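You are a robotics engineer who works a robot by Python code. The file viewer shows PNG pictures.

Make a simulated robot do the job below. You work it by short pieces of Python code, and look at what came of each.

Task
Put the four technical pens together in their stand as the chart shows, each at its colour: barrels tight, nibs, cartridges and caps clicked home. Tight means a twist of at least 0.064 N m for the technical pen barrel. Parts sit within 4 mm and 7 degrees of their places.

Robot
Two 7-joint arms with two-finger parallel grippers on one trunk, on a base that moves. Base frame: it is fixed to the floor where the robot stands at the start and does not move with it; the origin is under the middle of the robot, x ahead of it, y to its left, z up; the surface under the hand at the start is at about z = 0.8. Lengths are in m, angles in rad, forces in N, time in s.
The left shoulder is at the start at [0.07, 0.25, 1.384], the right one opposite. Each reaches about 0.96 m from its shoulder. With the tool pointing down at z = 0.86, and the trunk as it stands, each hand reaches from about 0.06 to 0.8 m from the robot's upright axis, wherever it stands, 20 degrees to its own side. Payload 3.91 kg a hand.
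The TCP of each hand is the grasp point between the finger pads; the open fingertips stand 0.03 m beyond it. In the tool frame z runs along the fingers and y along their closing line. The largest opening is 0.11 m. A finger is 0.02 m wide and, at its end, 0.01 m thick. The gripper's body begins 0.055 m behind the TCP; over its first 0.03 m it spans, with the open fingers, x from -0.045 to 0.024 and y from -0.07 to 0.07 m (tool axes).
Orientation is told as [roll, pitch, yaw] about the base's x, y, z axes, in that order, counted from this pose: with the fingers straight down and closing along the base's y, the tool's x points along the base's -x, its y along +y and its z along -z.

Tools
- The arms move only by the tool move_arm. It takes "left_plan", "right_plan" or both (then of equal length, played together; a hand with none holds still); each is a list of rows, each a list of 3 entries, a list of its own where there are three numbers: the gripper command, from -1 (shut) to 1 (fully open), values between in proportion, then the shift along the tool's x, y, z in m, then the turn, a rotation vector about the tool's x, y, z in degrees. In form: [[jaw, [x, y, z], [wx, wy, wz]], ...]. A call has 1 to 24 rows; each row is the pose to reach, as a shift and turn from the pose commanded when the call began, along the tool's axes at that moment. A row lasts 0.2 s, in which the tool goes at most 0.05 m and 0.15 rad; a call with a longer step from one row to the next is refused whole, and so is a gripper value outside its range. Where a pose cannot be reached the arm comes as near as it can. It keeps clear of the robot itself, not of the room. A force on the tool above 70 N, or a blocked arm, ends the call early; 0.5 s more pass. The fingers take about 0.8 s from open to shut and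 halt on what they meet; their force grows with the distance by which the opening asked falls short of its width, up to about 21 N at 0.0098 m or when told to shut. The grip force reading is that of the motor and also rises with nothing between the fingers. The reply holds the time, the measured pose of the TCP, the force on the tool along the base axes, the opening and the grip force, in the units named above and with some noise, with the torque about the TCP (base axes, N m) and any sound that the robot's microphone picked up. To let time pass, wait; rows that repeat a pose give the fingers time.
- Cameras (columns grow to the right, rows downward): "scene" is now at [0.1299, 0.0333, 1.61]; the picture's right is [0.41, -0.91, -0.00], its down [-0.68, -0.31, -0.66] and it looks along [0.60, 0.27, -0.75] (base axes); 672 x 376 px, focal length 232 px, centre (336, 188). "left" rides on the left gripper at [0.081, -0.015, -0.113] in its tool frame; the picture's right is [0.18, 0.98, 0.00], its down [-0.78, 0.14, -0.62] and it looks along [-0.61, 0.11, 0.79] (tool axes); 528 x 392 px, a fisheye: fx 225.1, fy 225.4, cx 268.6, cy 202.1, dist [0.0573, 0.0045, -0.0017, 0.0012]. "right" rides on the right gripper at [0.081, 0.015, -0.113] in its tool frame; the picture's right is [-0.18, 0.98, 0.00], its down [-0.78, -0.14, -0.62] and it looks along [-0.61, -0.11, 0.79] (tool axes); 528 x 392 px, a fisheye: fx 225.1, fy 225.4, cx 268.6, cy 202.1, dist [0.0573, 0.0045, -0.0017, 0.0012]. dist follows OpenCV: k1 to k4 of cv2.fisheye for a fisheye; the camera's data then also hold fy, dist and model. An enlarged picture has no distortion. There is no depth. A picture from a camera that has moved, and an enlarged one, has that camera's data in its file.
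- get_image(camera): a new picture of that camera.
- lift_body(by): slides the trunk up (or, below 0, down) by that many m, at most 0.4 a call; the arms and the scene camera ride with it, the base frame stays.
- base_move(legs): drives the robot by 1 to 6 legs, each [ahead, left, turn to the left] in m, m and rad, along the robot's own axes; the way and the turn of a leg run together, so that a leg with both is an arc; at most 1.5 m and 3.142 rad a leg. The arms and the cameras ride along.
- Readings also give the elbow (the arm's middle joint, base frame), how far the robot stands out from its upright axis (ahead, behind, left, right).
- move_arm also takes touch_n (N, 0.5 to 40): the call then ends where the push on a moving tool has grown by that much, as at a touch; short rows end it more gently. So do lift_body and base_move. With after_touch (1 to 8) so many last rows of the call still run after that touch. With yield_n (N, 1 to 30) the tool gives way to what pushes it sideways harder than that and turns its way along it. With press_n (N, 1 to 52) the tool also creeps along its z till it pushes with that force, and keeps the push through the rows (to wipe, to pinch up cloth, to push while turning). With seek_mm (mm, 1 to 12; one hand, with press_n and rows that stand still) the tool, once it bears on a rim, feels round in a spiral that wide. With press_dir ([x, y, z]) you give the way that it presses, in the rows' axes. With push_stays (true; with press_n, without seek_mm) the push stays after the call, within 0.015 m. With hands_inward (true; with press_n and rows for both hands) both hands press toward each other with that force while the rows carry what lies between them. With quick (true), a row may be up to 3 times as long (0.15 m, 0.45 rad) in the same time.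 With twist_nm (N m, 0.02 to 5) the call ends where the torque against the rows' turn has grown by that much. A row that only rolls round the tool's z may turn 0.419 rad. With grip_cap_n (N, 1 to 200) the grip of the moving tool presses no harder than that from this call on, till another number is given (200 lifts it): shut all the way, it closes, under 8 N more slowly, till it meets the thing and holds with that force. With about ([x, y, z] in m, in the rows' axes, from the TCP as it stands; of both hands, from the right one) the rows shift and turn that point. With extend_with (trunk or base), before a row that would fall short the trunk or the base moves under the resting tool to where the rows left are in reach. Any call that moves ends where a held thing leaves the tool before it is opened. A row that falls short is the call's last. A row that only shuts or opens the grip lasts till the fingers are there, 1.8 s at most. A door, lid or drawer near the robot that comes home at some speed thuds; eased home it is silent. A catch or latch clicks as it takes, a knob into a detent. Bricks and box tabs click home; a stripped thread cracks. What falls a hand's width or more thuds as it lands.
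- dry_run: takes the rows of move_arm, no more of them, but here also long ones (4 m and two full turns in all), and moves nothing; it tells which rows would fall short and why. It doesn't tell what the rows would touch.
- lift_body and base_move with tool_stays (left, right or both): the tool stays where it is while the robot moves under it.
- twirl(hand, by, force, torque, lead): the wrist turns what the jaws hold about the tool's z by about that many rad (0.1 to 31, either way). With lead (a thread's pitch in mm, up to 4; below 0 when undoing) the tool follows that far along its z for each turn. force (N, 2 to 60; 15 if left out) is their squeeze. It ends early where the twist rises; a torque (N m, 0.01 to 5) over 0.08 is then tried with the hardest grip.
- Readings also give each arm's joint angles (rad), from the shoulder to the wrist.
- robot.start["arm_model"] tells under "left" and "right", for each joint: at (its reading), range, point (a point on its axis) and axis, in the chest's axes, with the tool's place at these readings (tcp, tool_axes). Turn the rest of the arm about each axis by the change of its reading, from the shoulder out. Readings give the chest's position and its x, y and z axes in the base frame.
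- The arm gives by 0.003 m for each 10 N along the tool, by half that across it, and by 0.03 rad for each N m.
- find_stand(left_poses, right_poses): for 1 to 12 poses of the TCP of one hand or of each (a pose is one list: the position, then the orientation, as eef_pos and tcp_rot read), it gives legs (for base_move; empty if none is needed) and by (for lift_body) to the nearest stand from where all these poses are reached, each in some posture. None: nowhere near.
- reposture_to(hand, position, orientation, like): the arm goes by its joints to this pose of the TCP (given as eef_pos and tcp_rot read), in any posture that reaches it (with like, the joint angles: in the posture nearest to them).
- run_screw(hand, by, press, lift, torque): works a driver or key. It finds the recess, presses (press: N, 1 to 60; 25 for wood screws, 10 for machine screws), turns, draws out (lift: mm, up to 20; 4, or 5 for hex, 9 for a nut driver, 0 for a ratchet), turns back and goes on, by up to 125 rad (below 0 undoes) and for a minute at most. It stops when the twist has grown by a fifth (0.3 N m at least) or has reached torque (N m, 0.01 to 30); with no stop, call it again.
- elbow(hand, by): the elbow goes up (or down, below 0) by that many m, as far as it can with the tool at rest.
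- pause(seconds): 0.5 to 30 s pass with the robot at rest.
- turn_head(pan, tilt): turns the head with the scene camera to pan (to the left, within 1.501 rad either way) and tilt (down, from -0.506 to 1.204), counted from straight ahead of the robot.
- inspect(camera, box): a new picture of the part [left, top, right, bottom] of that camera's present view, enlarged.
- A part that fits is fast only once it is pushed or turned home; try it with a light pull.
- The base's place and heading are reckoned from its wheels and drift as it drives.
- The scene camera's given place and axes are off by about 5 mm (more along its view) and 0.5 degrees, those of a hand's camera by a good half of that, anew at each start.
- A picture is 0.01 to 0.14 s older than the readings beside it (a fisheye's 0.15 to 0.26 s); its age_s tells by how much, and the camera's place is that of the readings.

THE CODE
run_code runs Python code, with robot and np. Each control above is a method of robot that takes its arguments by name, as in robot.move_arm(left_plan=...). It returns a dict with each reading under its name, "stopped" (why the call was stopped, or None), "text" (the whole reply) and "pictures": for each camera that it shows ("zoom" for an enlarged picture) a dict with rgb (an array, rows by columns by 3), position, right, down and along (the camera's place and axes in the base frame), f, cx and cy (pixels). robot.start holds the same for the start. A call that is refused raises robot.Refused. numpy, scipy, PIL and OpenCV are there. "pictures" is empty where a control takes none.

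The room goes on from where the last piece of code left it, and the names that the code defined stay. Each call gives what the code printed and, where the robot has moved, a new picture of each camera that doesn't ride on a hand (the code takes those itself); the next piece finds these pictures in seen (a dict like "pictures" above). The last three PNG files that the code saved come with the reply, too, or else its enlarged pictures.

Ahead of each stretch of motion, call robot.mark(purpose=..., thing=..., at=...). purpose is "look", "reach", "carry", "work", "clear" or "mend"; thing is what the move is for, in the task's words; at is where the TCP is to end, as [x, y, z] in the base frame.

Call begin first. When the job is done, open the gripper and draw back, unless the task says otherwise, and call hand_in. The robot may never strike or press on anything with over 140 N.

Request:
begin()

```text
The code runs in /workdir/runs/start0.
clock: 0.0
left_eef_pos: [0.3481, 0.3611, 1.0917]
left_tcp_rot: [-0.001, 0.003, 0.0]
left_wrist_force: [0.8, -0.2, -0.2]
left_torque: [0.03, -0.01, 0.02]
left_gripper_width: 0.1098
left_grip_force: 0.1
left_joint angles: [2.112, -0.333, 2.517, 2.419, 1.766, 0.709, 1.22]
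left_elbow: [0.406, 0.1266, 1.5676]
right_eef_pos: [0.501, -0.0182, 1.0224]
right_tcp_rot: [-0.001, 0.003, -0.001]
right_wrist_force: [0.1, 0.4, -1.2]
right_torque: [0.04, 0.0, 0.01]
right_gripper_width: 0.11
right_grip_force: 0.0
right_joint angles: [1.368, 0.363, -1.782, 1.789, 1.316, -1.34, 1.477]
right_elbow: [0.4432, -0.3744, 1.3042]
trunk travel left (down, up): [-0.819, 0.121]
robot x, y, heading: [0.0011, 0.0, 0.005]
stands out: [0.545, 0.29, 0.43, 0.443]
chest position: [0.0059, 0.0004, 1.3828]
chest axes: [[1.0, 0.0, -0.0039], [0.0, 1.0, 0.0], [0.0039, 0.0, 1.0]]
head pan, tilt: [0.424, 0.845]
at 0 s; pictures: scene
```

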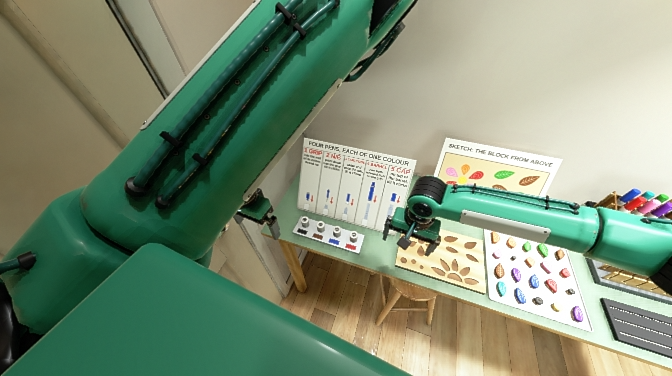

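```python
import numpy as np, cv2
from PIL import Image
print(robot.start.keys())
print(robot.start['arm_model'])
print({k:v for k,v in robot.start['pictures']['scene'].items() if k!='rgb'})
r=robot.inspect(camera='scene',box=[290,130,420,230]); Image.fromarray(r['pictures']['zoom']['rgb']).save('a.png')
print(r['text'])
for c in ['left','right']:
    r=robot.get_image(camera=c); Image.fromarray(r['pictures'][c]['rgb']).save(c+'.png')
    print({k:v for k,v in r['pictures'][c].items() if k!='rgb'})
```

```text
dict_keys(['stopped', 'text', 'clock', 'left_eef_pos', 'left_tcp_rot', 'left_wrist_force', 'left_torque', 'left_gripper_width', 'left_grip_force', 'left_joint angles', 'left_elbow', 'right_eef_pos', 'right_tcp_rot', 'right_wrist_force', 'right_torque', 'right_gripper_width', 'right_grip_force', 'right_joint angles', 'right_elbow', 'trunk travel left (down, up)', 'robot x, y, heading', 'stands out', 'chest position', 'chest axes', 'head pan, tilt', 'pictures', 'arm_model'])
{'left': {'at': [2.11167, -0.33318, 2.51711, 2.41833, 1.76697, 0.70791, 1.22068], 'range': [[-1.15192, 2.96706], [-0.40143, 2.56563], [-2.56563, 2.56563], [0.03491, 2.51327], [-2.86234, 2.86234], [-2.00713, 2.00713], [-3.00197, 3.00197]], 'point': [[0.0646, 0.1744, 0.0006], [0.0646, 0.25, 0.0006], [0.1616, 0.2108, 0.0594], [0.3996, 0.1303, 0.1846], [0.393, 0.2065, 0.0921], [0.3378, 0.3602, -0.0993], [0.3381, 0.3602, -0.1543]], 'axis': [[0.0, -1.0, 0.0], [-0.5182, 0.0, 0.8552], [-0.8082, 0.327, -0.4898], [-0.0762, 0.7666, 0.6375], [0.2195, -0.6108, 0.7607], [-0.9391, -0.3435, -0.0049], [-0.0051, -0.0002, 1.0]], 'slides': [False, False, False, False, False, False, False], 'tcp': [0.3388, 0.3603, -0.2893], 'tool_axes': [[-1.0, -0.0005, -0.0051], [-0.0005, 1.0, 0.0002], [0.0051, 0.0002, -1.0]]}, 'right':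 {'at': [1.36904, 0.36233, -1.78233, 1.78861, 1.31615, -1.34059, 1.47655], 'range': [[-1.15192, 2.96706], [-0.40143, 2.56563], [-2.56563, 2.56563], [0.03491, 2.51327], [-2.86234, 2.86234], [-2.00713, 2.00713], [-3.00197, 3.00197]], 'point': [[0.0646, -0.1744, 0.0006], [0.0646, -0.25, 0.0006], [0.1746, -0.2925, -0.0215], [0.4373, -0.3735, -0.0784], [0.4675, -0.2617, -0.1102], [0.491, -0.0178, -0.1675], [0.4914, -0.0178, -0.2225]], 'axis': [[0.0, -1.0, 0.0], [-0.1966, 0.0, -0.9805], [0.9168, -0.3544, -0.1839], [0.2652, 0.1964, 0.944], [0.0933, 0.9692, -0.2279], [0.9955, -0.0942, 0.0067], [0.0067, -0.0004, -1.0]], 'slides': [False, False, False, False, False, False, False], 'tcp': [0.4923, -0.0179, -0.3575], 'tool_axes': [[-1.0, 0.0001, -0.0067], [0.0001, 1.0, -0.0004], [0.0067, -0.0004, -1.0]]}}
{'position': array([0.1299, 0.0333, 1.61  ]), 'right': array([ 0.4121, -0.9111, -0.0016]), 'down': array([-0.6841, -0.3082, -0.661 ]), 'along': array([ 0.6018,  0.2735, -0.7504]), 'f': 231.8, 'cx': 336.0, 'cy': 188.0, 'age_s': 0.029}
3.76 times; it has an f, cx and cy of its own
{'position': array([0.2663, 0.3456, 1.2054]), 'right': array([-0.1797,  0.9837,  0.0018]), 'down': array([0.7765, 0.1408, 0.6141]), 'along': array([ 0.604 ,  0.1117, -0.7892]), 'f': 225.1, 'cx': 268.6, 'cy': 202.1, 'fy': 225.4, 'dist': array([ 0.0573,  0.0045, -0.0017,  0.0012]), 'model': 'fisheye', 'age_s': 0.221}
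{'position': array([ 0.4192, -0.0038,  1.1345]), 'right': array([1.787e-01, 9.839e-01, 4.000e-04]), 'down': array([ 0.7762, -0.1412,  0.6145]), 'along': array([ 0.6047, -0.1095, -0.7888]), 'f': 225.1, 'cx': 268.6, 'cy': 202.1, 'fy': 225.4, 'dist': array([ 0.0573,  0.0045, -0.0017,  0.0012]), 'model': 'fisheye', 'age_s': 0.235}
at 0 s; pictures: a.png, left.png, right.png
```

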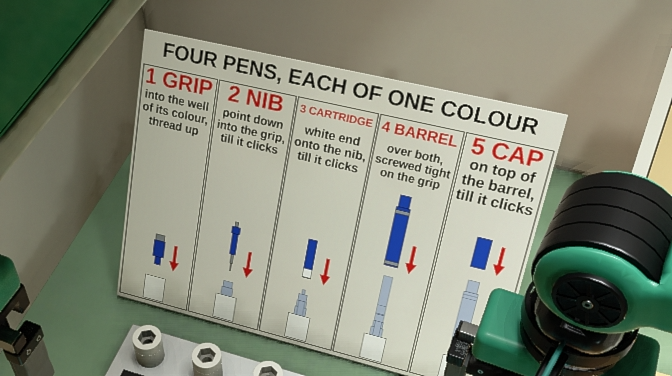

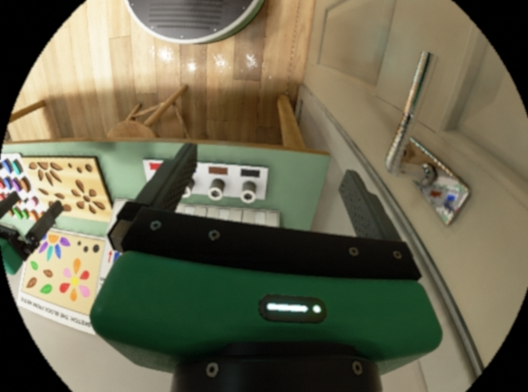

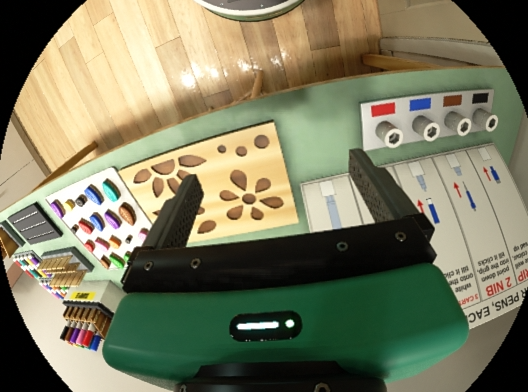

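```python
def sv(p,n): Image.fromarray(p['rgb']).save(n)
r=robot.inspect(camera='scene',box=[285,205,375,265]); sv(r['pictures']['zoom'],'a.png'); Zstand0=r['pictures']['zoom']
r=robot.inspect(camera='right',box=[350,70,510,170]); sv(r['pictures']['zoom'],'b.png'); Zstand1=r['pictures']['zoom']
robot.mark(purpose='look',thing='pen parts',at=[0.501,-0.0182,1.0224])
r=robot.turn_head(pan=-0.7,tilt=0.75)
print(r['text'])
```

```text
clock: 1.8
left_eef_pos: [0.3485, 0.3609, 1.0917]
left_tcp_rot: [-0.001, 0.003, 0.0]
left_wrist_force: [0.1, 0.5, 1.0]
left_torque: [0.03, 0.0, 0.03]
left_gripper_width: 0.1098
left_grip_force: 0.0
left_joint angles: [2.112, -0.333, 2.517, 2.417, 1.763, 0.707, 1.225]
left_elbow: [0.406, 0.1266, 1.5676]
right_eef_pos: [0.5012, -0.0187, 1.0225]
right_tcp_rot: [-0.001, 0.003, -0.001]
right_wrist_force: [0.6, 0.0, 0.3]
right_torque: [0.01, 0.0, 0.03]
right_gripper_width: 0.11
right_grip_force: 0.0
right_joint angles: [1.368, 0.363, -1.782, 1.789, 1.318, -1.34, 1.475]
right_elbow: [0.4422, -0.3738, 1.3047]
trunk travel left (down, up): [-0.819, 0.121]
robot x, y, heading: [0.0011, 0.0, 0.005]
stands out: [0.546, 0.29, 0.43, 0.443]
chest position: [0.0059, 0.0004, 1.3828]
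chest axes: [[1.0, 0.0, -0.0039], [0.0, 1.0, 0.0], [0.0039, 0.0, 1.0]]
head pan, tilt: [-0.696, 0.752]
at 2 s; pictures: scene, a.png, b.png
```

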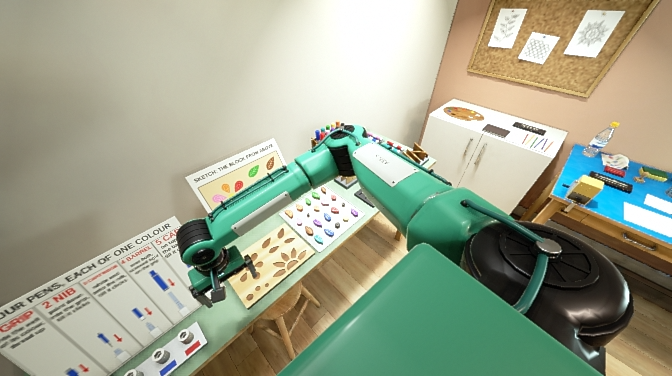

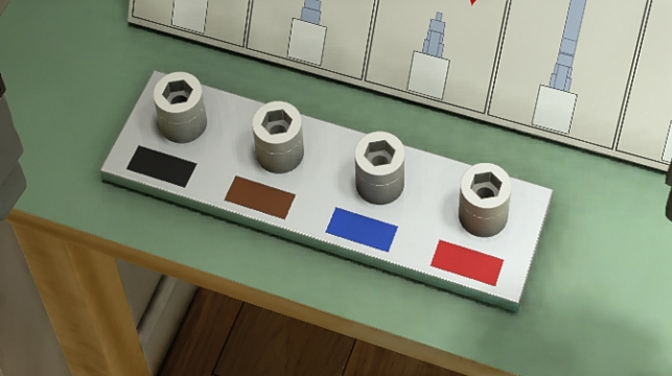

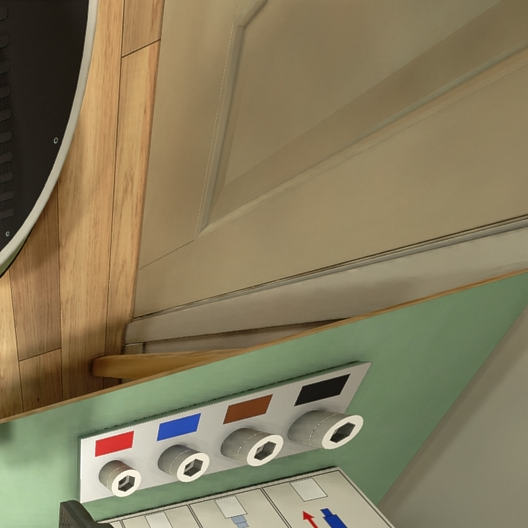

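```python
r=robot.inspect(camera='scene',box=[430,90,580,175]); sv(r['pictures']['zoom'],'a.png')
r=robot.inspect(camera='scene',box=[540,120,672,240]); sv(r['pictures']['zoom'],'b.png')
r=robot.inspect(camera='scene',box=[290,110,450,210]); sv(r['pictures']['zoom'],'c.png')
```

```text
at 2 s; pictures: a.png, b.png, c.png
```

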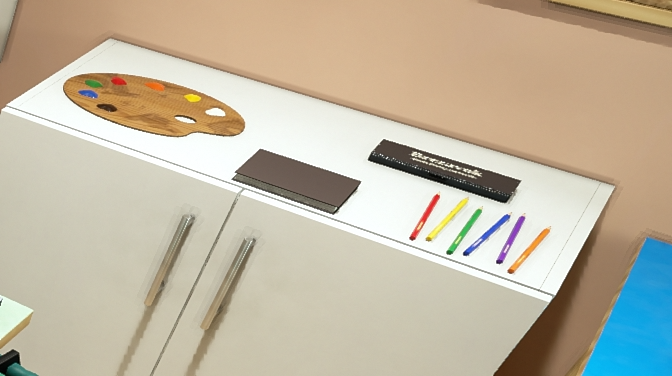

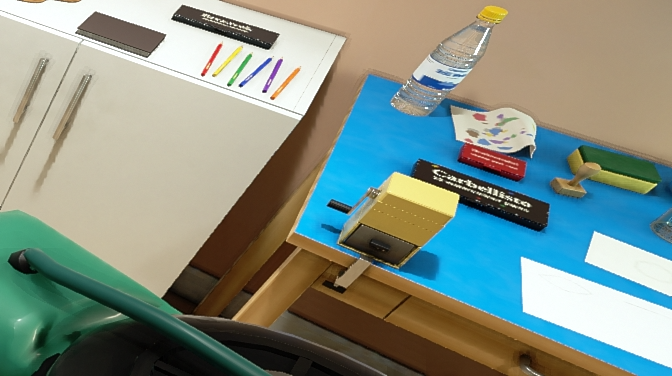

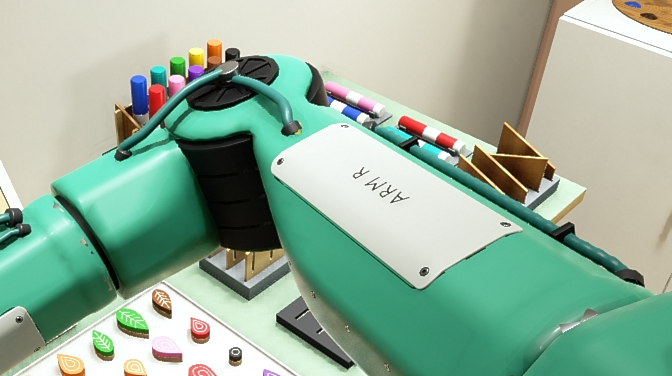

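```python
r=robot.inspect(camera='right',box=[0,170,140,360]); sv(r['pictures']['zoom'],'a.png')
r=robot.inspect(camera='left',box=[380,120,480,240]); sv(r['pictures']['zoom'],'b.png')
r=robot.inspect(camera='left',box=[0,130,130,260]); sv(r['pictures']['zoom'],'c.png')
```

```text
at 2 s; pictures: a.png, b.png, c.png
```

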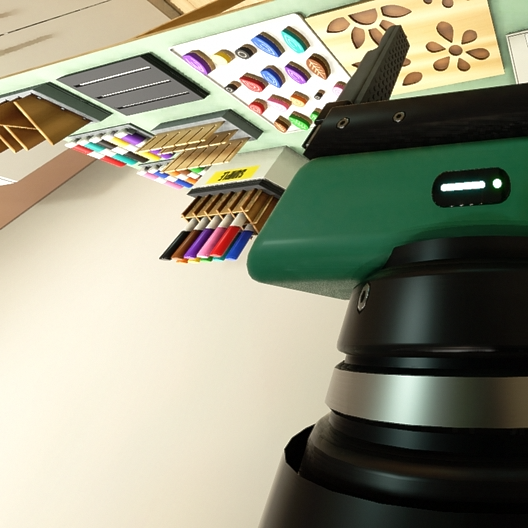

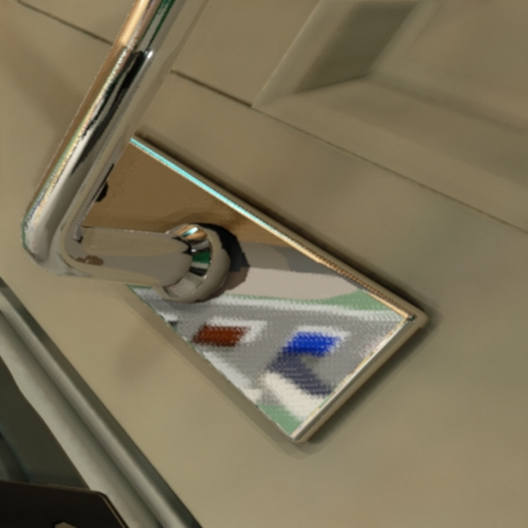

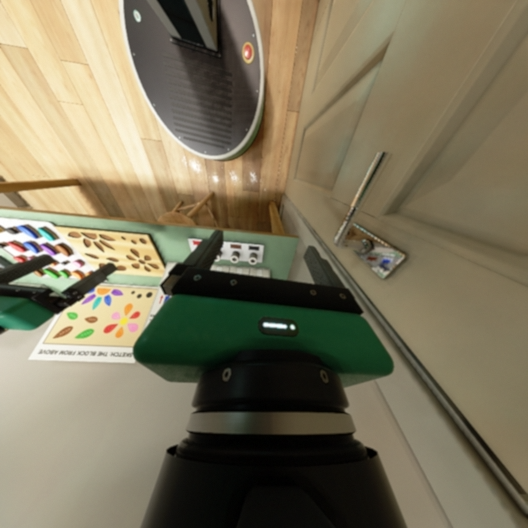

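```python
robot.mark(purpose='look',thing='pen parts',at=[0.501,-0.0182,1.0224])
r=robot.turn_head(pan=-1.5,tilt=0.5)
print(r['head pan, tilt'])
```

```text
[-1.497, 0.499]
at 3 s; pictures: scene
```

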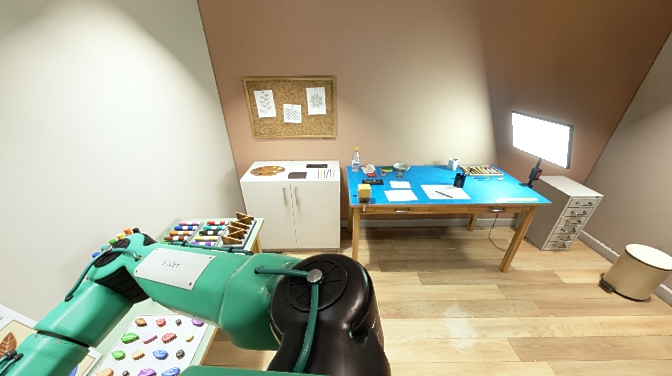

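```python
print({k:v for k,v in seen['scene'].items() if k!='rgb'})
r=robot.inspect(camera='scene',box=[440,150,540,206]); sv(r['pictures']['zoom'],'a.png')
r=robot.inspect(camera='scene',box=[345,145,455,207]); sv(r['pictures']['zoom'],'b.png')
r=robot.inspect(camera='scene',box=[155,200,270,265]); sv(r['pictures']['zoom'],'c.png')
```

```text
{'position': array([ 0.0632, -0.0939,  1.6408]), 'right': array([-0.9974, -0.0724,  0.0039]), 'down': array([-0.0381,  0.4779, -0.8776]), 'along': array([ 0.0617, -0.8754, -0.4794]), 'f': 231.8, 'cx': 336.0, 'cy': 188.0, 'age_s': 0.013}
at 3 s; pictures: a.png, b.png, c.png
```

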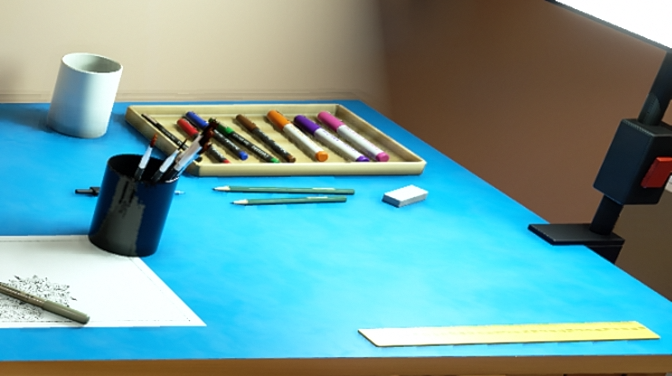

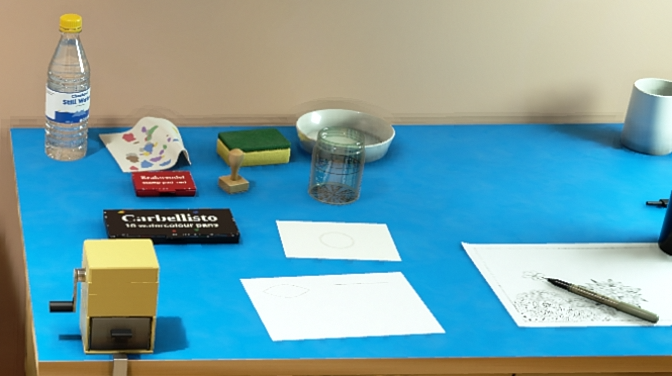

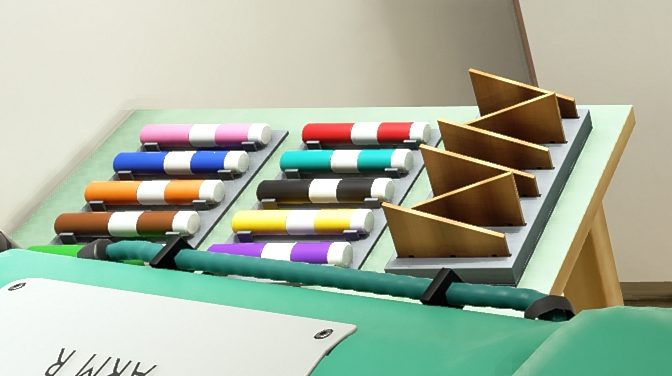

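```python
r=robot.inspect(camera='right',box=[0,0,528,392]); sv(r['pictures']['zoom'],'a.png')
r=robot.inspect(camera='left',box=[0,0,528,392]); sv(r['pictures']['zoom'],'b.png')
r=robot.get_image(camera='right'); Image.fromarray(r['pictures']['right']['rgb']).resize((1584,1176),Image.LANCZOS).save('c.png')
```

```text
at 3 s; pictures: a.png, b.png, c.png
```

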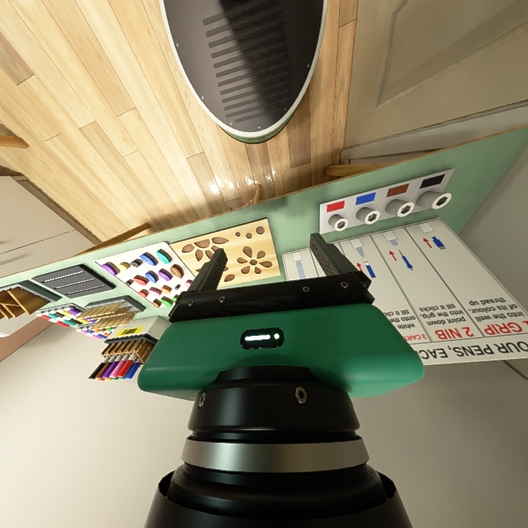

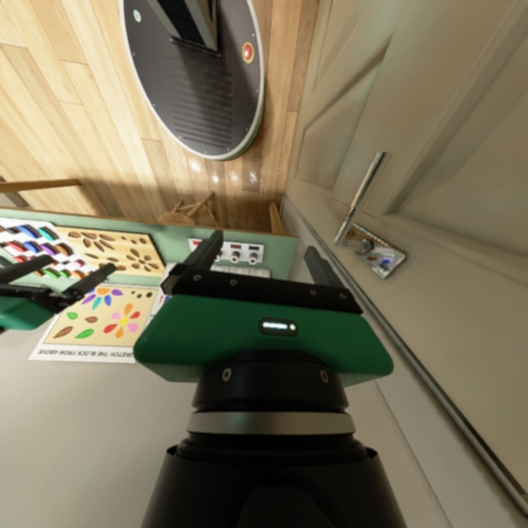

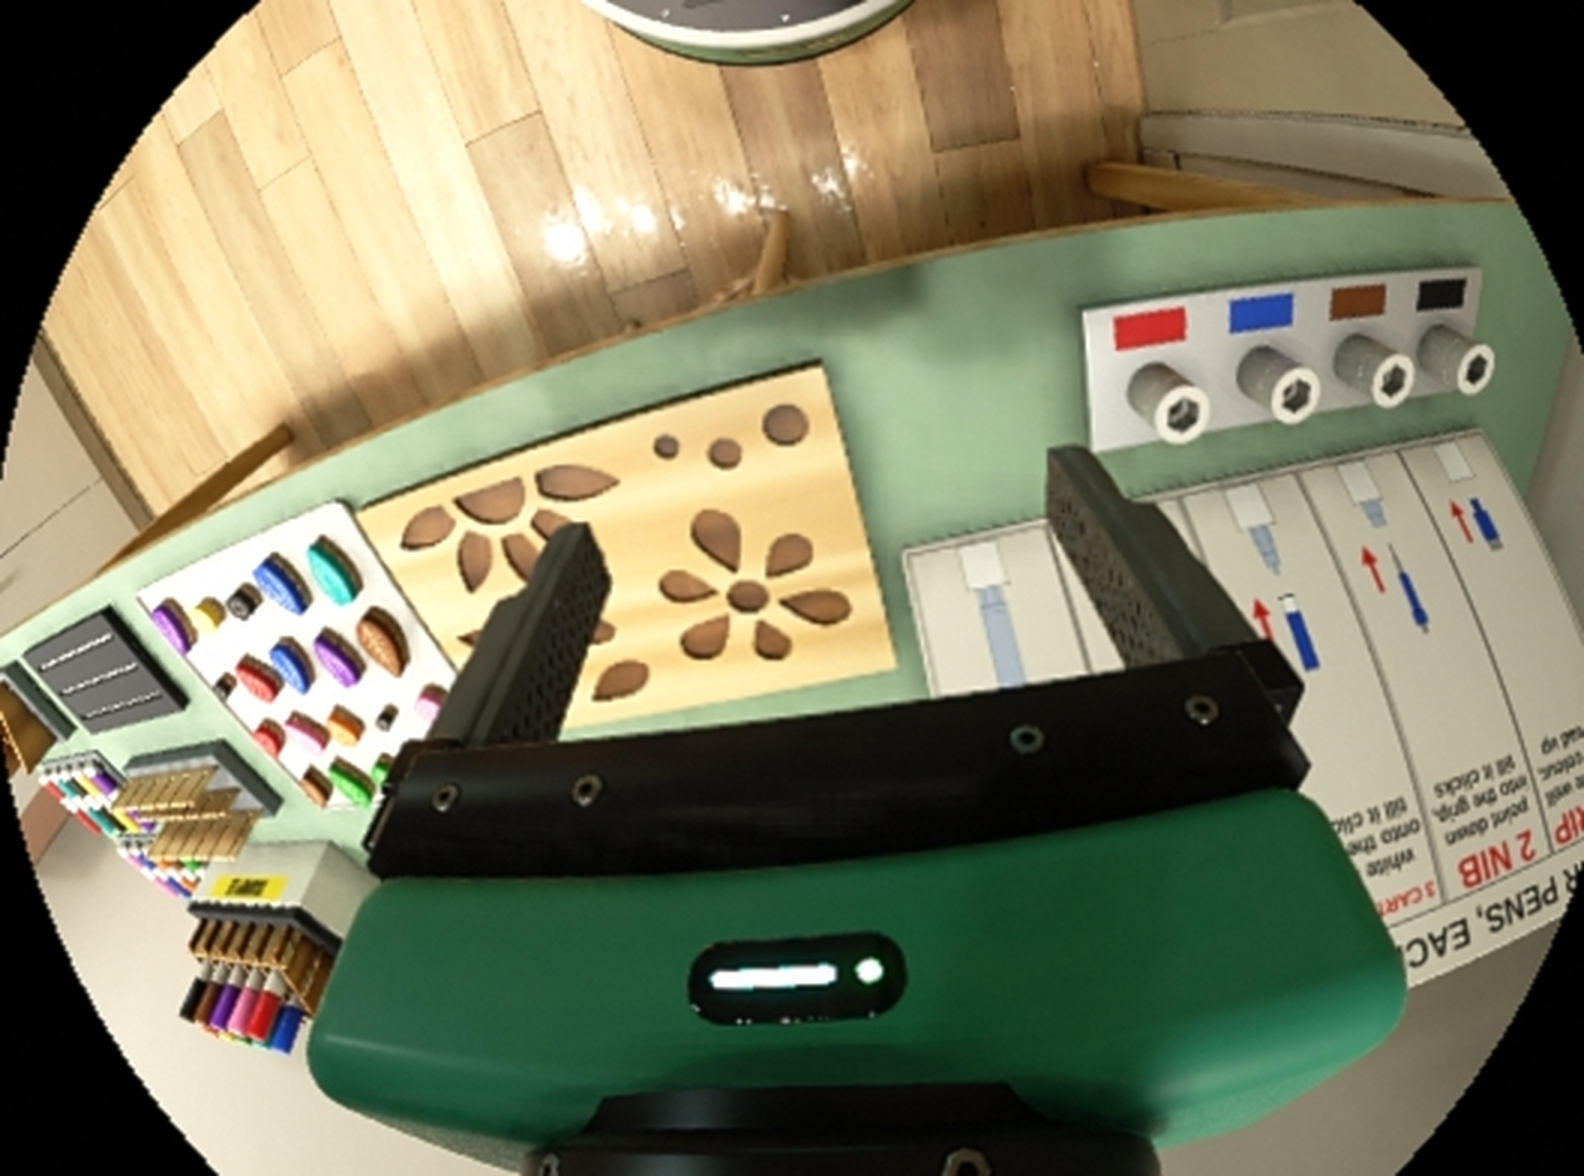

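```python
robot.mark(purpose='look',thing='pen parts',at=[0.501,-0.0182,1.0224])
r=robot.turn_head(pan=1.5,tilt=0.5)
print(r['head pan, tilt'])
```

```text
[1.497, 0.499]
at 6 s; pictures: scene
```

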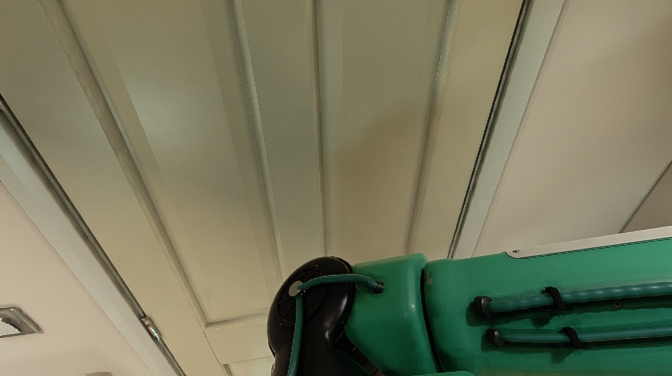

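```python
def ray(p,u,v):
    if p.get('model')=='fisheye':
        K=np.array([[p['f'],0,p['cx']],[0,p['fy'],p['cy']],[0,0,1.]])
        x,y=(u-p['cx'])/p['f'],(v-p['cy'])/p['fy']
        td=np.hypot(x,y); t=td; k=p['dist']
        for _ in range(20):
            t=td/(1+k[0]*t**2+k[1]*t**4+k[2]*t**6+k[3]*t**8)
        s=np.sin(t)/max(td,1e-9)
        d=p['right']*x*s+p['down']*y*s+p['along']*np.cos(t)
    else:
        d=p['right']*(u-p['cx'])/p['f']+p['down']*(v-p['cy'])/p.get('fy',p['f'])+p['along']
    return d/np.linalg.norm(d)
def hit(p,u,v,z):
    d=ray(p,u,v); return p['position']+d*(z-p['position'][2])/d[2]
def proj(p,P):
    P=np.asarray(P,float); d=P-p['position']
    x,y,z=d@p['right'],d@p['down'],d@p['along']
    if p.get('model')=='fisheye':
        r=np.hypot(x,y); t=np.arctan2(r,z); k=p['dist']
        td=t*(1+k[0]*t**2+k[1]*t**4+k[2]*t**6+k[3]*t**8)
        return np.stack([p['cx']+p['f']*td*x/np.maximum(r,1e-9),p['cy']+p['fy']*td*y/np.maximum(r,1e-9)],-1)
    return np.stack([p['cx']+p['f']*x/z,p['cy']+p.get('fy',p['f'])*y/z],-1)
def tri(obs):
    A=np.zeros((3,3));b=np.zeros(3)
    for p,u,v in obs:
        d=ray(p,u,v);M=np.eye(3)-np.outer(d,d);A+=M;b+=M@p['position']
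    X=np.linalg.solve(A,b)
    return X,[np.linalg.norm(np.cross(X-p['position'],ray(p,u,v))) for p,u,v in obs]
S0=robot.start['pictures']['scene']
for a,b in [((485,184),(124,482)),((380,153),(192,465)),((278,122),(265,450)),((179,92),(343,432))]:
    print(tri([(Zstand0,*a),(Zstand1,*b)]))
for n,(u,v) in dict(chartBL=(297,208),frontleft=(268,232),backleft=(298,172),frontR=(600,345),dark=(640,320)).items(): print(n,hit(S0,u,v,0.8))
print({k:v for k,v in seen['scene'].items() if k!='rgb'})
r=robot.inspect(camera='scene',box=[0,280,170,376]); sv(r['pictures']['zoom'],'a.png')
Image.fromarray(S0['rgb']).crop((250,100,672,376)).resize((1688,1104),Image.LANCZOS).save('b.png')
```

```text
(array([0.55679403, 0.15544975, 0.84731315]), [np.float64(0.0019338192826649462), np.float64(0.001933819282664825)])
(array([0.54886192, 0.22029303, 0.85053609]), [np.float64(0.001781983518727668), np.float64(0.0017819835187276507)])
(array([0.54424373, 0.28626365, 0.85135138]), [np.float64(0.0003908384989869082), np.float64(0.0003908384989871163)])
(array([0.53917223, 0.35250885, 0.8509495 ]), [np.float64(6.937040993283581e-05), np.float64(6.937040993301136e-05)])
chartBL [0.60500397 0.43490606 0.8       ]
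frontleft [0.45472578 0.47954424 0.8       ]
backleft [0.79842605 0.54393515 0.8       ]
frontR [ 0.54019108 -0.62345636  0.8       ]
dark [ 0.66996302 -0.75372734  0.8       ]
{'position': array([0.0632, 0.0938, 1.6408]), 'right': array([ 0.9973, -0.0729, -0.0039]), 'down': array([-0.0383, -0.4778, -0.8776]), 'along': array([ 0.0621,  0.8754, -0.4793]), 'f': 231.8, 'cx': 336.0, 'cy': 188.0, 'age_s': 0.017}
at 6 s; pictures: a.png, b.png
```

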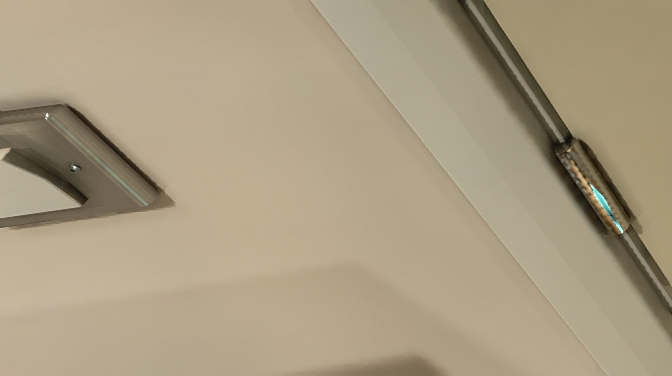

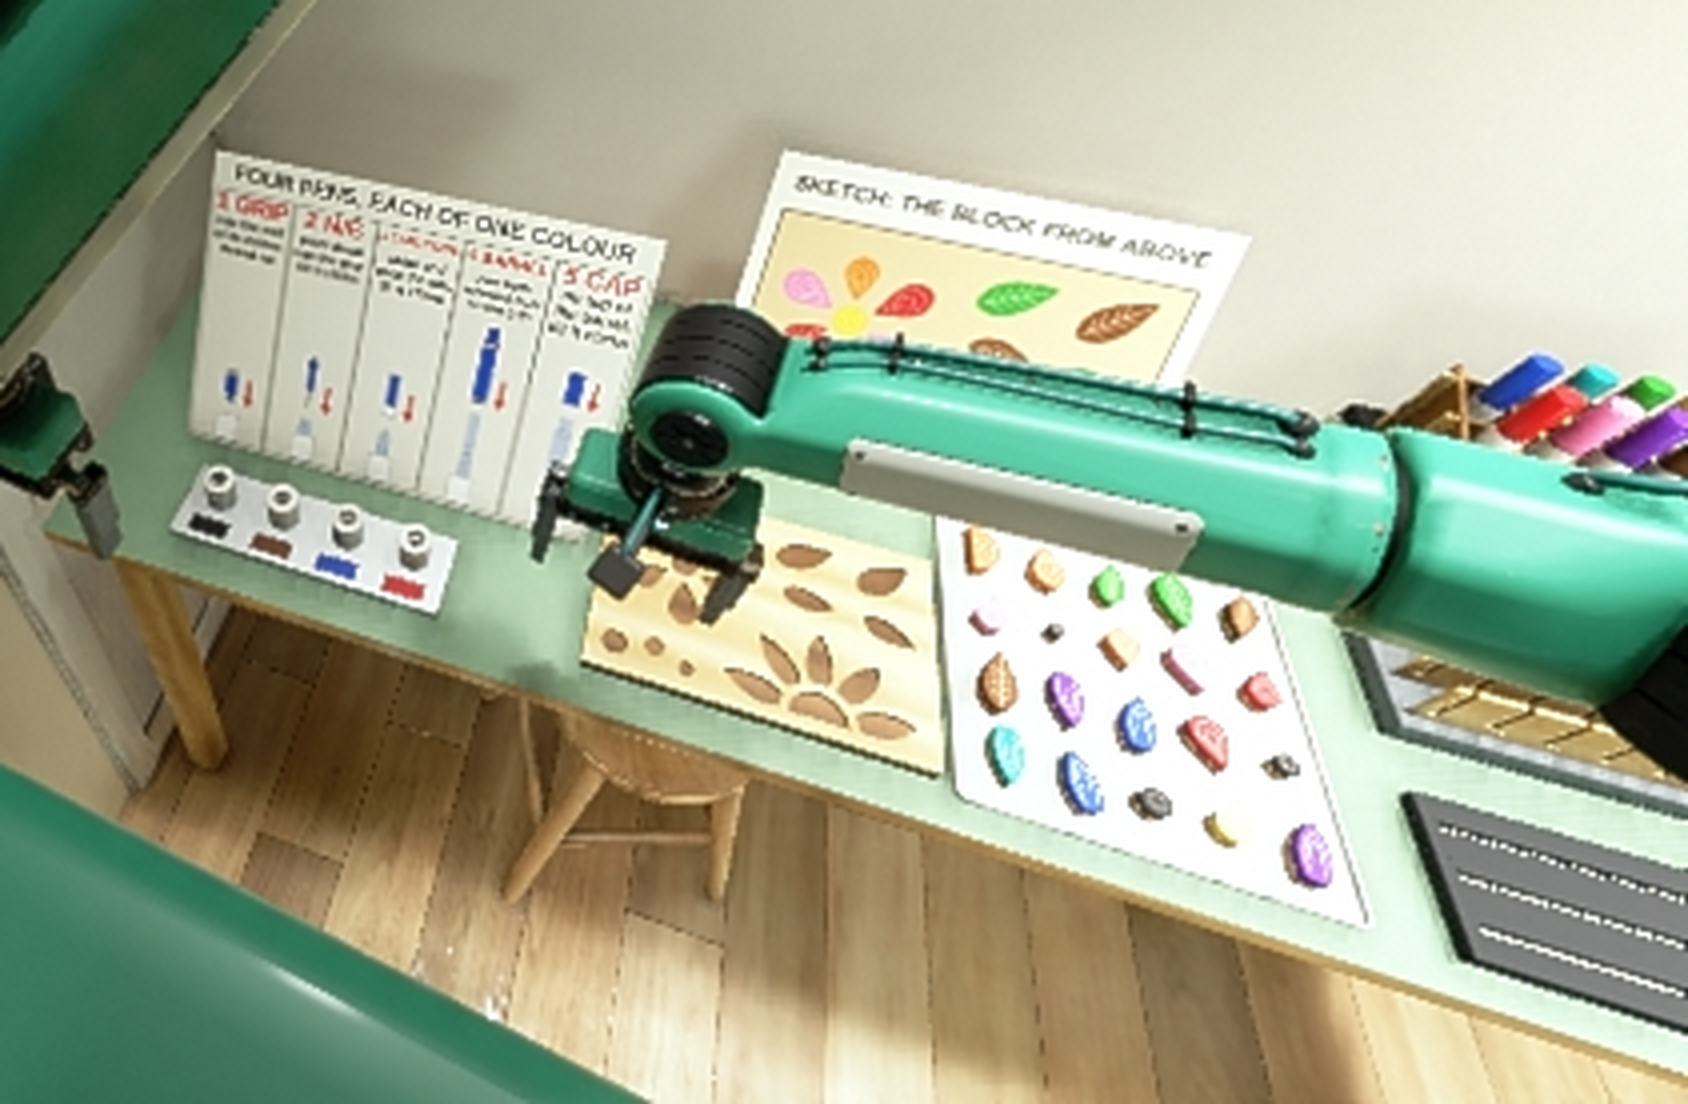

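```python
robot.mark(purpose='look',thing='pen parts',at=[0.501,-0.0182,1.0224])
r=robot.turn_head(pan=1.5,tilt=1.2)
print(r['head pan, tilt'])
```

```text
[1.497, 1.199]
at 8 s; pictures: scene
```

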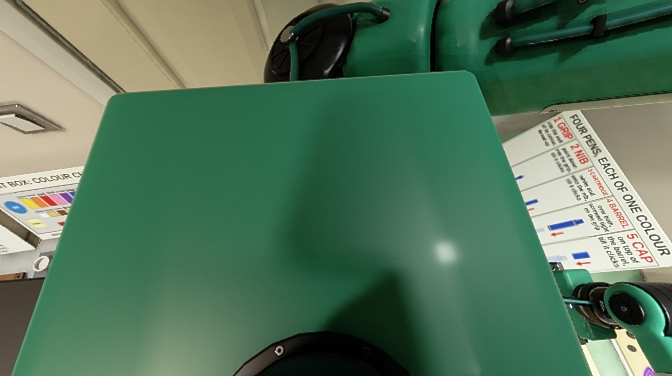

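```python
S3=seen['scene']
print({k:v for k,v in seen['scene'].items() if k!='rgb'})
r=robot.inspect(camera='scene',box=[0,150,120,376]); sv(r['pictures']['zoom'],'a.png')
for uv in [(0,280),(45,278),(0,376),(40,262),(60,235),(0,250)]: print(uv,hit(S3,*uv,0.8),hit(S3,*uv,0.0))
```

```text
{'position': array([0.0603, 0.0571, 1.5856]), 'right': array([ 0.9973, -0.0729, -0.0039]), 'down': array([-0.0693, -0.9292, -0.3631]), 'along': array([ 0.0229,  0.3624, -0.9317]), 'f': 231.8, 'cx': 336.0, 'cy': 188.0, 'age_s': 0.022}
(0, 280) [-1.00429886  0.12997862  0.8       ] [-2.08841175  0.2041931   0.        ]
(45, 278) [-0.86378391  0.12562704  0.8       ] [-1.80480621e+00  1.95410186e-01 -2.22044605e-16]
(0, 376) [-0.89160668 -0.12669567  0.8       ] [-1.86096176 -0.3138603   0.        ]
(40, 262) [-0.89867629  0.17679105  0.8       ] [-1.87523056e+00  2.98676039e-01  2.22044605e-16]
(60, 235) [-0.86499425  0.26184169  0.8       ] [-1.80724908  0.47033629  0.        ]
(0, 250) [-1.04630847  0.22566216  0.8       ] [-2.173201    0.39731406  0.        ]
at 8 s; pictures: a.png
```

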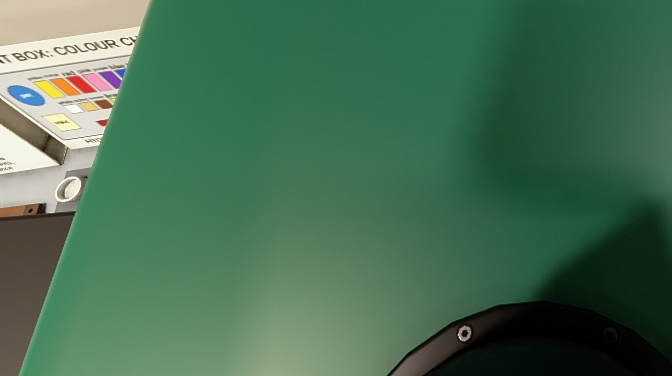

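```python
robot.mark(purpose='look',thing='pen parts',at=[0.05,-0.2,1.02])
r=robot.turn_head(pan=1.3,tilt=0.55)
r=robot.base_move(legs=[[-0.15,-0.5,0.3],[-0.15,-0.1,0.7]])
print(r['text'])
```

```text
clock: 14.2
left_eef_pos: [-0.2444, -0.2013, 1.0909]
left_tcp_rot: [0.0, 0.004, 0.996]
left_wrist_force: [-0.7, -0.1, 0.1]
left_torque: [0.02, 0.02, 0.01]
left_gripper_width: 0.1098
left_grip_force: 0.1
left_joint angles: [2.112, -0.333, 2.519, 2.417, 1.765, 0.707, 1.225]
left_elbow: [-0.0209, -0.2801, 1.5651]
right_eef_pos: [0.1562, -0.2785, 1.0217]
right_tcp_rot: [0.0, 0.004, 0.995]
right_wrist_force: [-0.1, -0.1, 0.3]
right_torque: [0.0, -0.02, 0.02]
right_gripper_width: 0.11
right_grip_force: 0.2
right_joint angles: [1.368, 0.361, -1.782, 1.785, 1.318, -1.34, 1.475]
right_elbow: [0.4241, -0.5186, 1.3033]
trunk travel left (down, up): [-0.819, 0.121]
robot x, y, heading: [-0.134, -0.6898, 0.994]
stands out: [0.547, 0.29, 0.43, 0.442]
chest position: [-0.1286, -0.6842, 1.3828]
chest axes: [[0.5447, 0.8386, -0.0048], [-0.8387, 0.5447, -0.0003], [0.0024, 0.0042, 1.0]]
head pan, tilt: [1.299, 0.552]
at 14 s; pictures: scene
```

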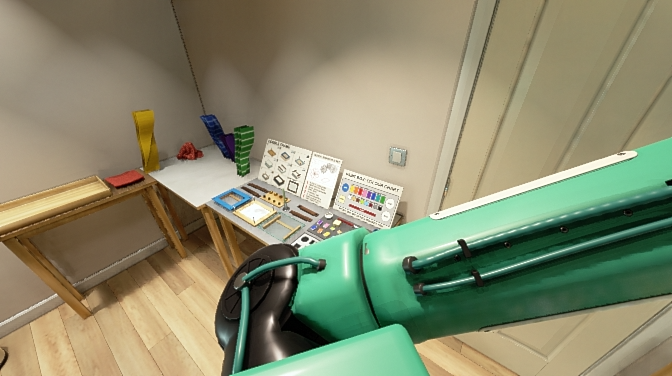

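```python
S4=seen['scene']
r=robot.inspect(camera='scene',box=[200,130,420,260]); sv(r['pictures']['zoom'],'a.png')
r=robot.inspect(camera='scene',box=[0,100,260,246]); sv(r['pictures']['zoom'],'b.png')
r=robot.get_image(camera='left'); Image.fromarray(r['pictures']['left']['rgb']).resize((1056,784),Image.LANCZOS).save('c.png')
```

```text
at 14 s; pictures: a.png, b.png, c.png
```

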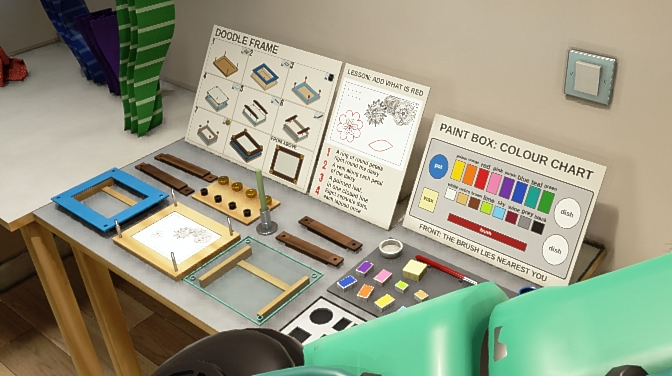

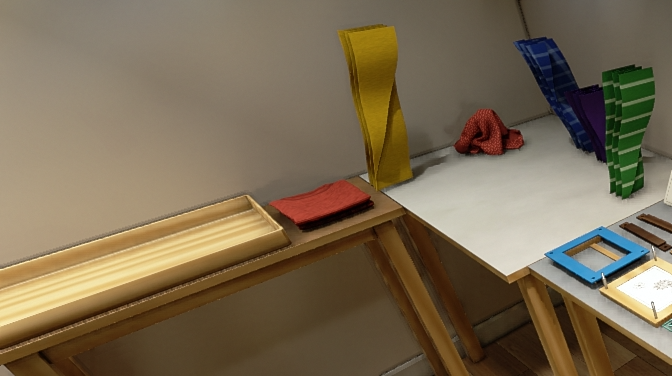

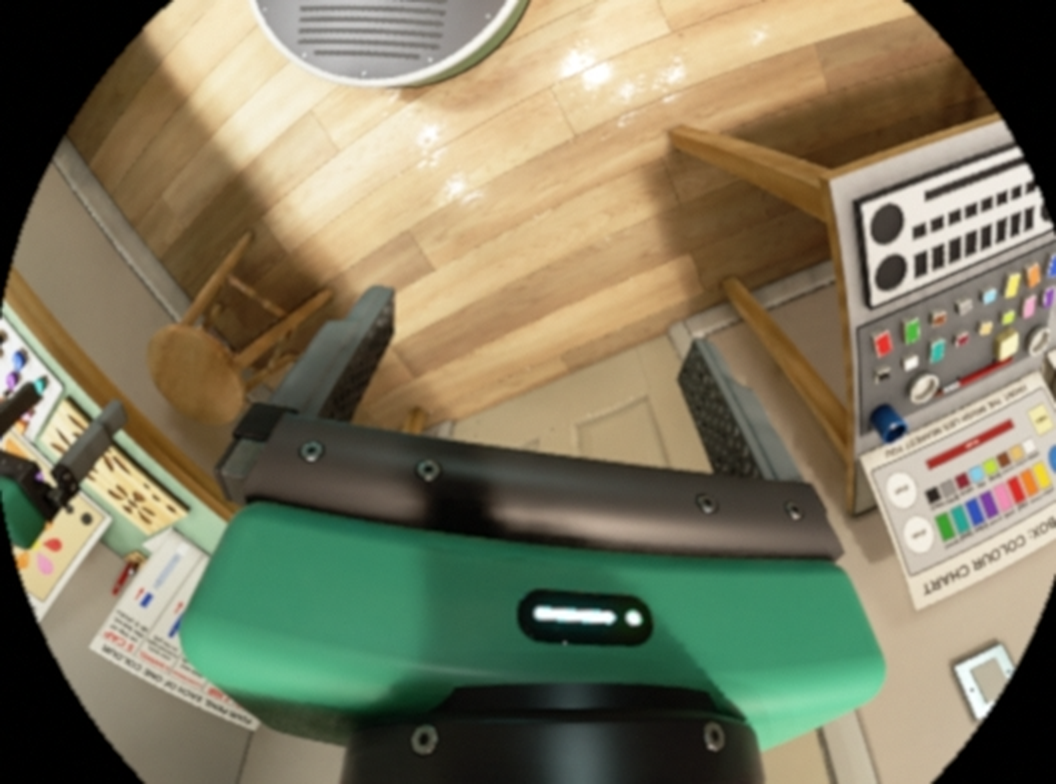

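```python
robot.mark(purpose='look',thing='pen parts',at=[0.156,-0.2785,1.0217])
r=robot.turn_head(pan=-0.25,tilt=0.6)
r=robot.inspect(camera='right',box=[30,200,200,370]); sv(r['pictures']['zoom'],'a.png')
r=robot.get_image(camera='right'); Image.fromarray(r['pictures']['right']['rgb']).resize((1056,784),Image.LANCZOS).save('c.png')
```

```text
at 16 s; pictures: scene, a.png, c.png
```

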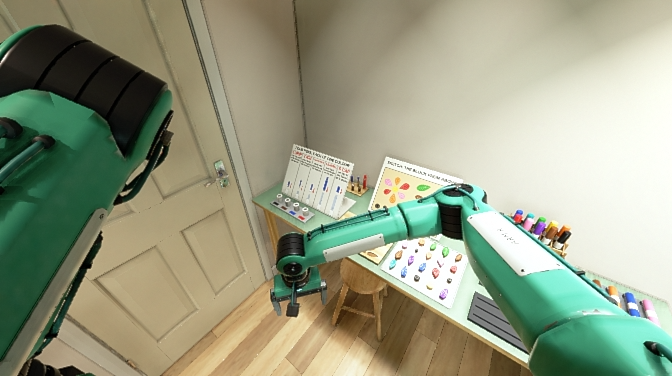

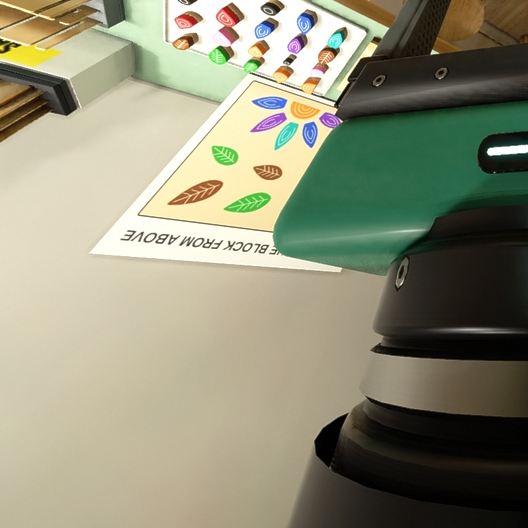

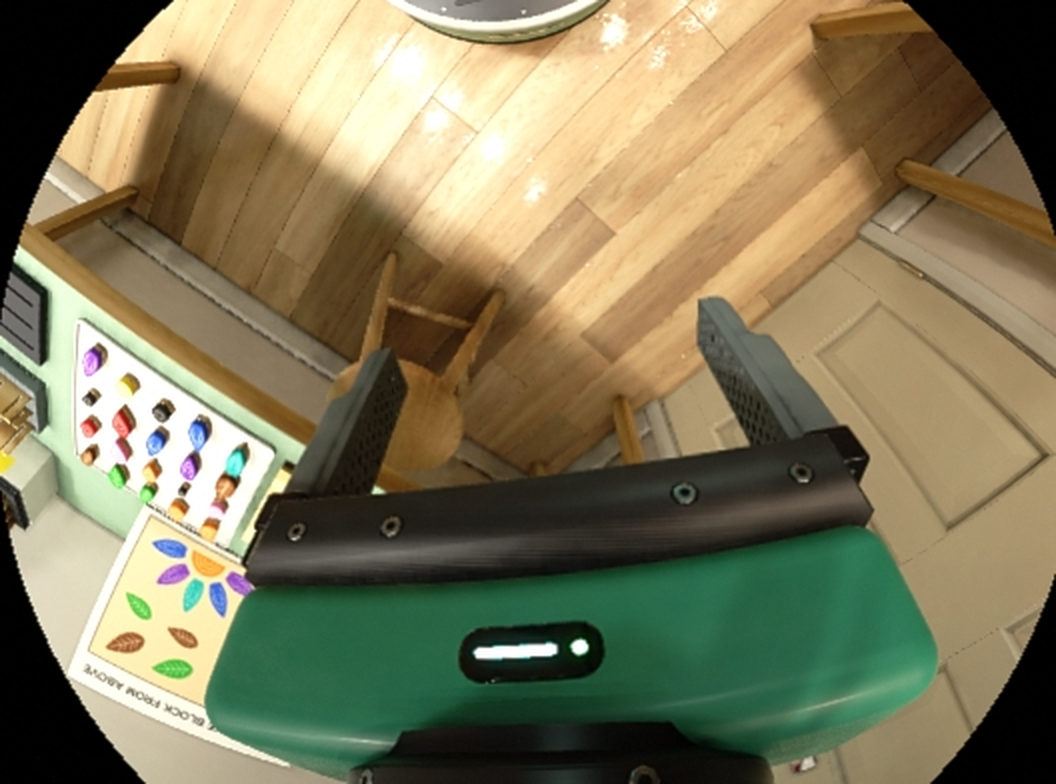

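```python
S5=seen['scene']
print({k:v for k,v in seen['scene'].items() if k!='rgb'})
r=robot.inspect(camera='scene',box=[250,135,400,230]); sv(r['pictures']['zoom'],'a.png'); Z5a=r['pictures']['zoom']
r=robot.inspect(camera='scene',box=[325,165,395,205]); sv(r['pictures']['zoom'],'b.png'); Z5b=r['pictures']['zoom']
r=robot.inspect(camera='left',box=[40,255,110,325]); sv(r['pictures']['zoom'],'c.png')
```

```text
{'position': array([-0.0337, -0.58  ,  1.631 ]), 'right': array([ 0.6768, -0.7362,  0.0009]), 'down': array([-0.4181, -0.3854, -0.8226]), 'along': array([ 0.6059,  0.5563, -0.5686]), 'f': 231.8, 'cx': 336.0, 'cy': 188.0, 'age_s': 0.029}
at 16 s; pictures: a.png, b.png, c.png
```

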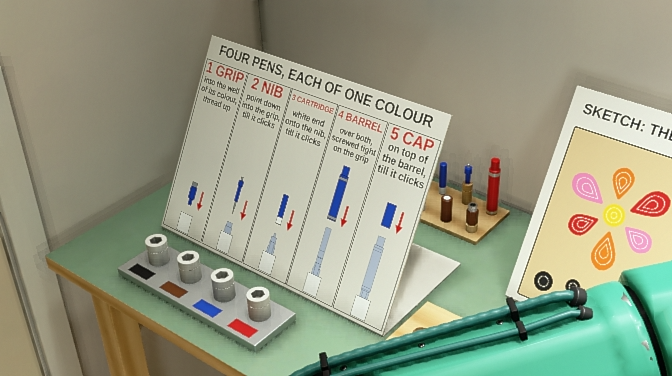

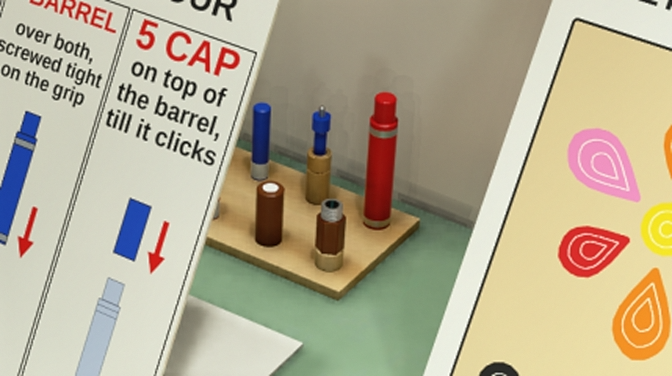

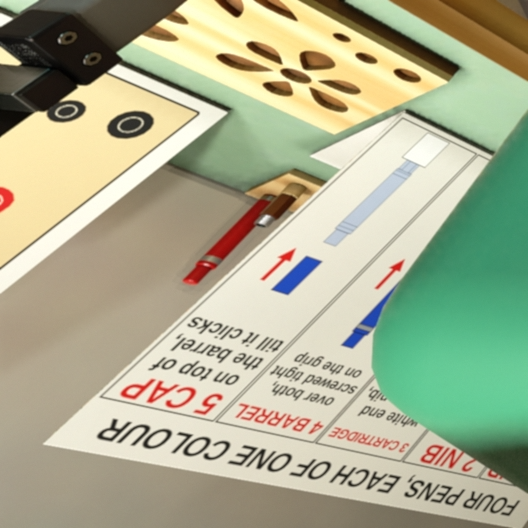

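```python
# first zoom: box [290,130,420,230] 3.76x -> centre (355,180)
def z0(u,v): return (355+(u-336)/3.76,180+(v-188)/3.76)
for n,a,b in [('TL',(146,29),(212,36)),('TR',(567,114),(451,115)),('BL',(118,296),(163,225))]:
    print(n,tri([(S0,*z0(*a)),(Z5a,*b)]))
print('BR',hit(Z5a,385,334,0.8),'foot',hit(Z5a,460,263,0.8))
print('rack FR',hit(Z5b,337,298,0.8),'BRt',hit(Z5b,420,217,0.808),'left seen',hit(Z5b,207,246,0.8))
print('table back',hit(Z5b,470,228,0.8),hit(Z5a,535,212,0.8),'left edge',hit(Z5a,47,259,0.8),hit(Z5a,165,200,0.8))
print('stand',[hit(Z5a,*uv,0.85) for uv in [(156,241),(188,258),(222,276),(258,295)]])
for n,uv in dict(redbarrel=(377,224),grip=(329,264),cap=(269,240),nib=(318,199),cart=(260,175)).items(): print(n,hit(Z5b,*uv,0.808))
print('sketch',tri([(S0,446,138),(Z5a,577,86)]))
```

```text
TL (array([0.71321502, 0.42789516, 1.09057695]), [np.float64(0.007262037038994668), np.float64(0.007262037038994915)])
TR (array([0.76433053, 0.0294274 , 1.08747782]), [np.float64(0.005213820001545688), np.float64(0.005213820001545853)])
BL (array([0.57839358, 0.41867901, 0.82867586]), [np.float64(0.005845202289055797), np.float64(0.005845202289055587)])
BR [0.64257069 0.03071049 0.8       ] foot [0.83076886 0.05293643 0.8       ]
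rack FR [0.88214967 0.06505438 0.8       ] BRt [0.98194819 0.07338261 0.808     ] left seen [0.86950133 0.16297067 0.8       ]
table back [1.00388984 0.04764873 0.8       ] [1.01465095 0.04729156 0.8       ] left edge [0.42471454 0.50775912 0.8       ] [0.6371886  0.50700711 0.8       ]
stand [array([0.52483012, 0.36556768, 0.85      ]), array([0.53118675, 0.30018075, 0.85      ]), array([0.53768972, 0.23428235, 0.85      ]), array([0.54430102, 0.16818497, 0.85      ])]
redbarrel [0.95604859 0.08948214 0.808     ]
grip [0.89884439 0.08505187 0.808     ]
cap [0.89343912 0.13039652 0.808     ]
nib [0.95281538 0.13636294 0.808     ]
cart [0.94897823 0.18355331 0.808     ]
sketch (array([ 0.93053747, -0.0447838 ,  1.08967876]), [np.float64(0.003945621230167102), np.float64(0.003945621230167078)])
at 16 s; pictures: none, as the robot has not moved
```

```python
r=robot.inspect(camera='scene',box=[240,240,420,350]); sv(r['pictures']['zoom'],'a.png'); Z5c=r['pictures']['zoom']
r=robot.inspect(camera='right',box=[0,0,528,392]); sv(r['pictures']['zoom'],'b.png'); ZR5=r['pictures']['zoom']
r=robot.inspect(camera='left',box=[0,0,528,392]); sv(r['pictures']['zoom'],'c.png'); ZL5=r['pictures']['zoom']
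R5=robot.get_image(camera='right')['pictures']['right'];L5=robot.get_image(camera='left')['pictures']['left']
```

```text
at 16 s; pictures: a.png, b.png, c.png
```

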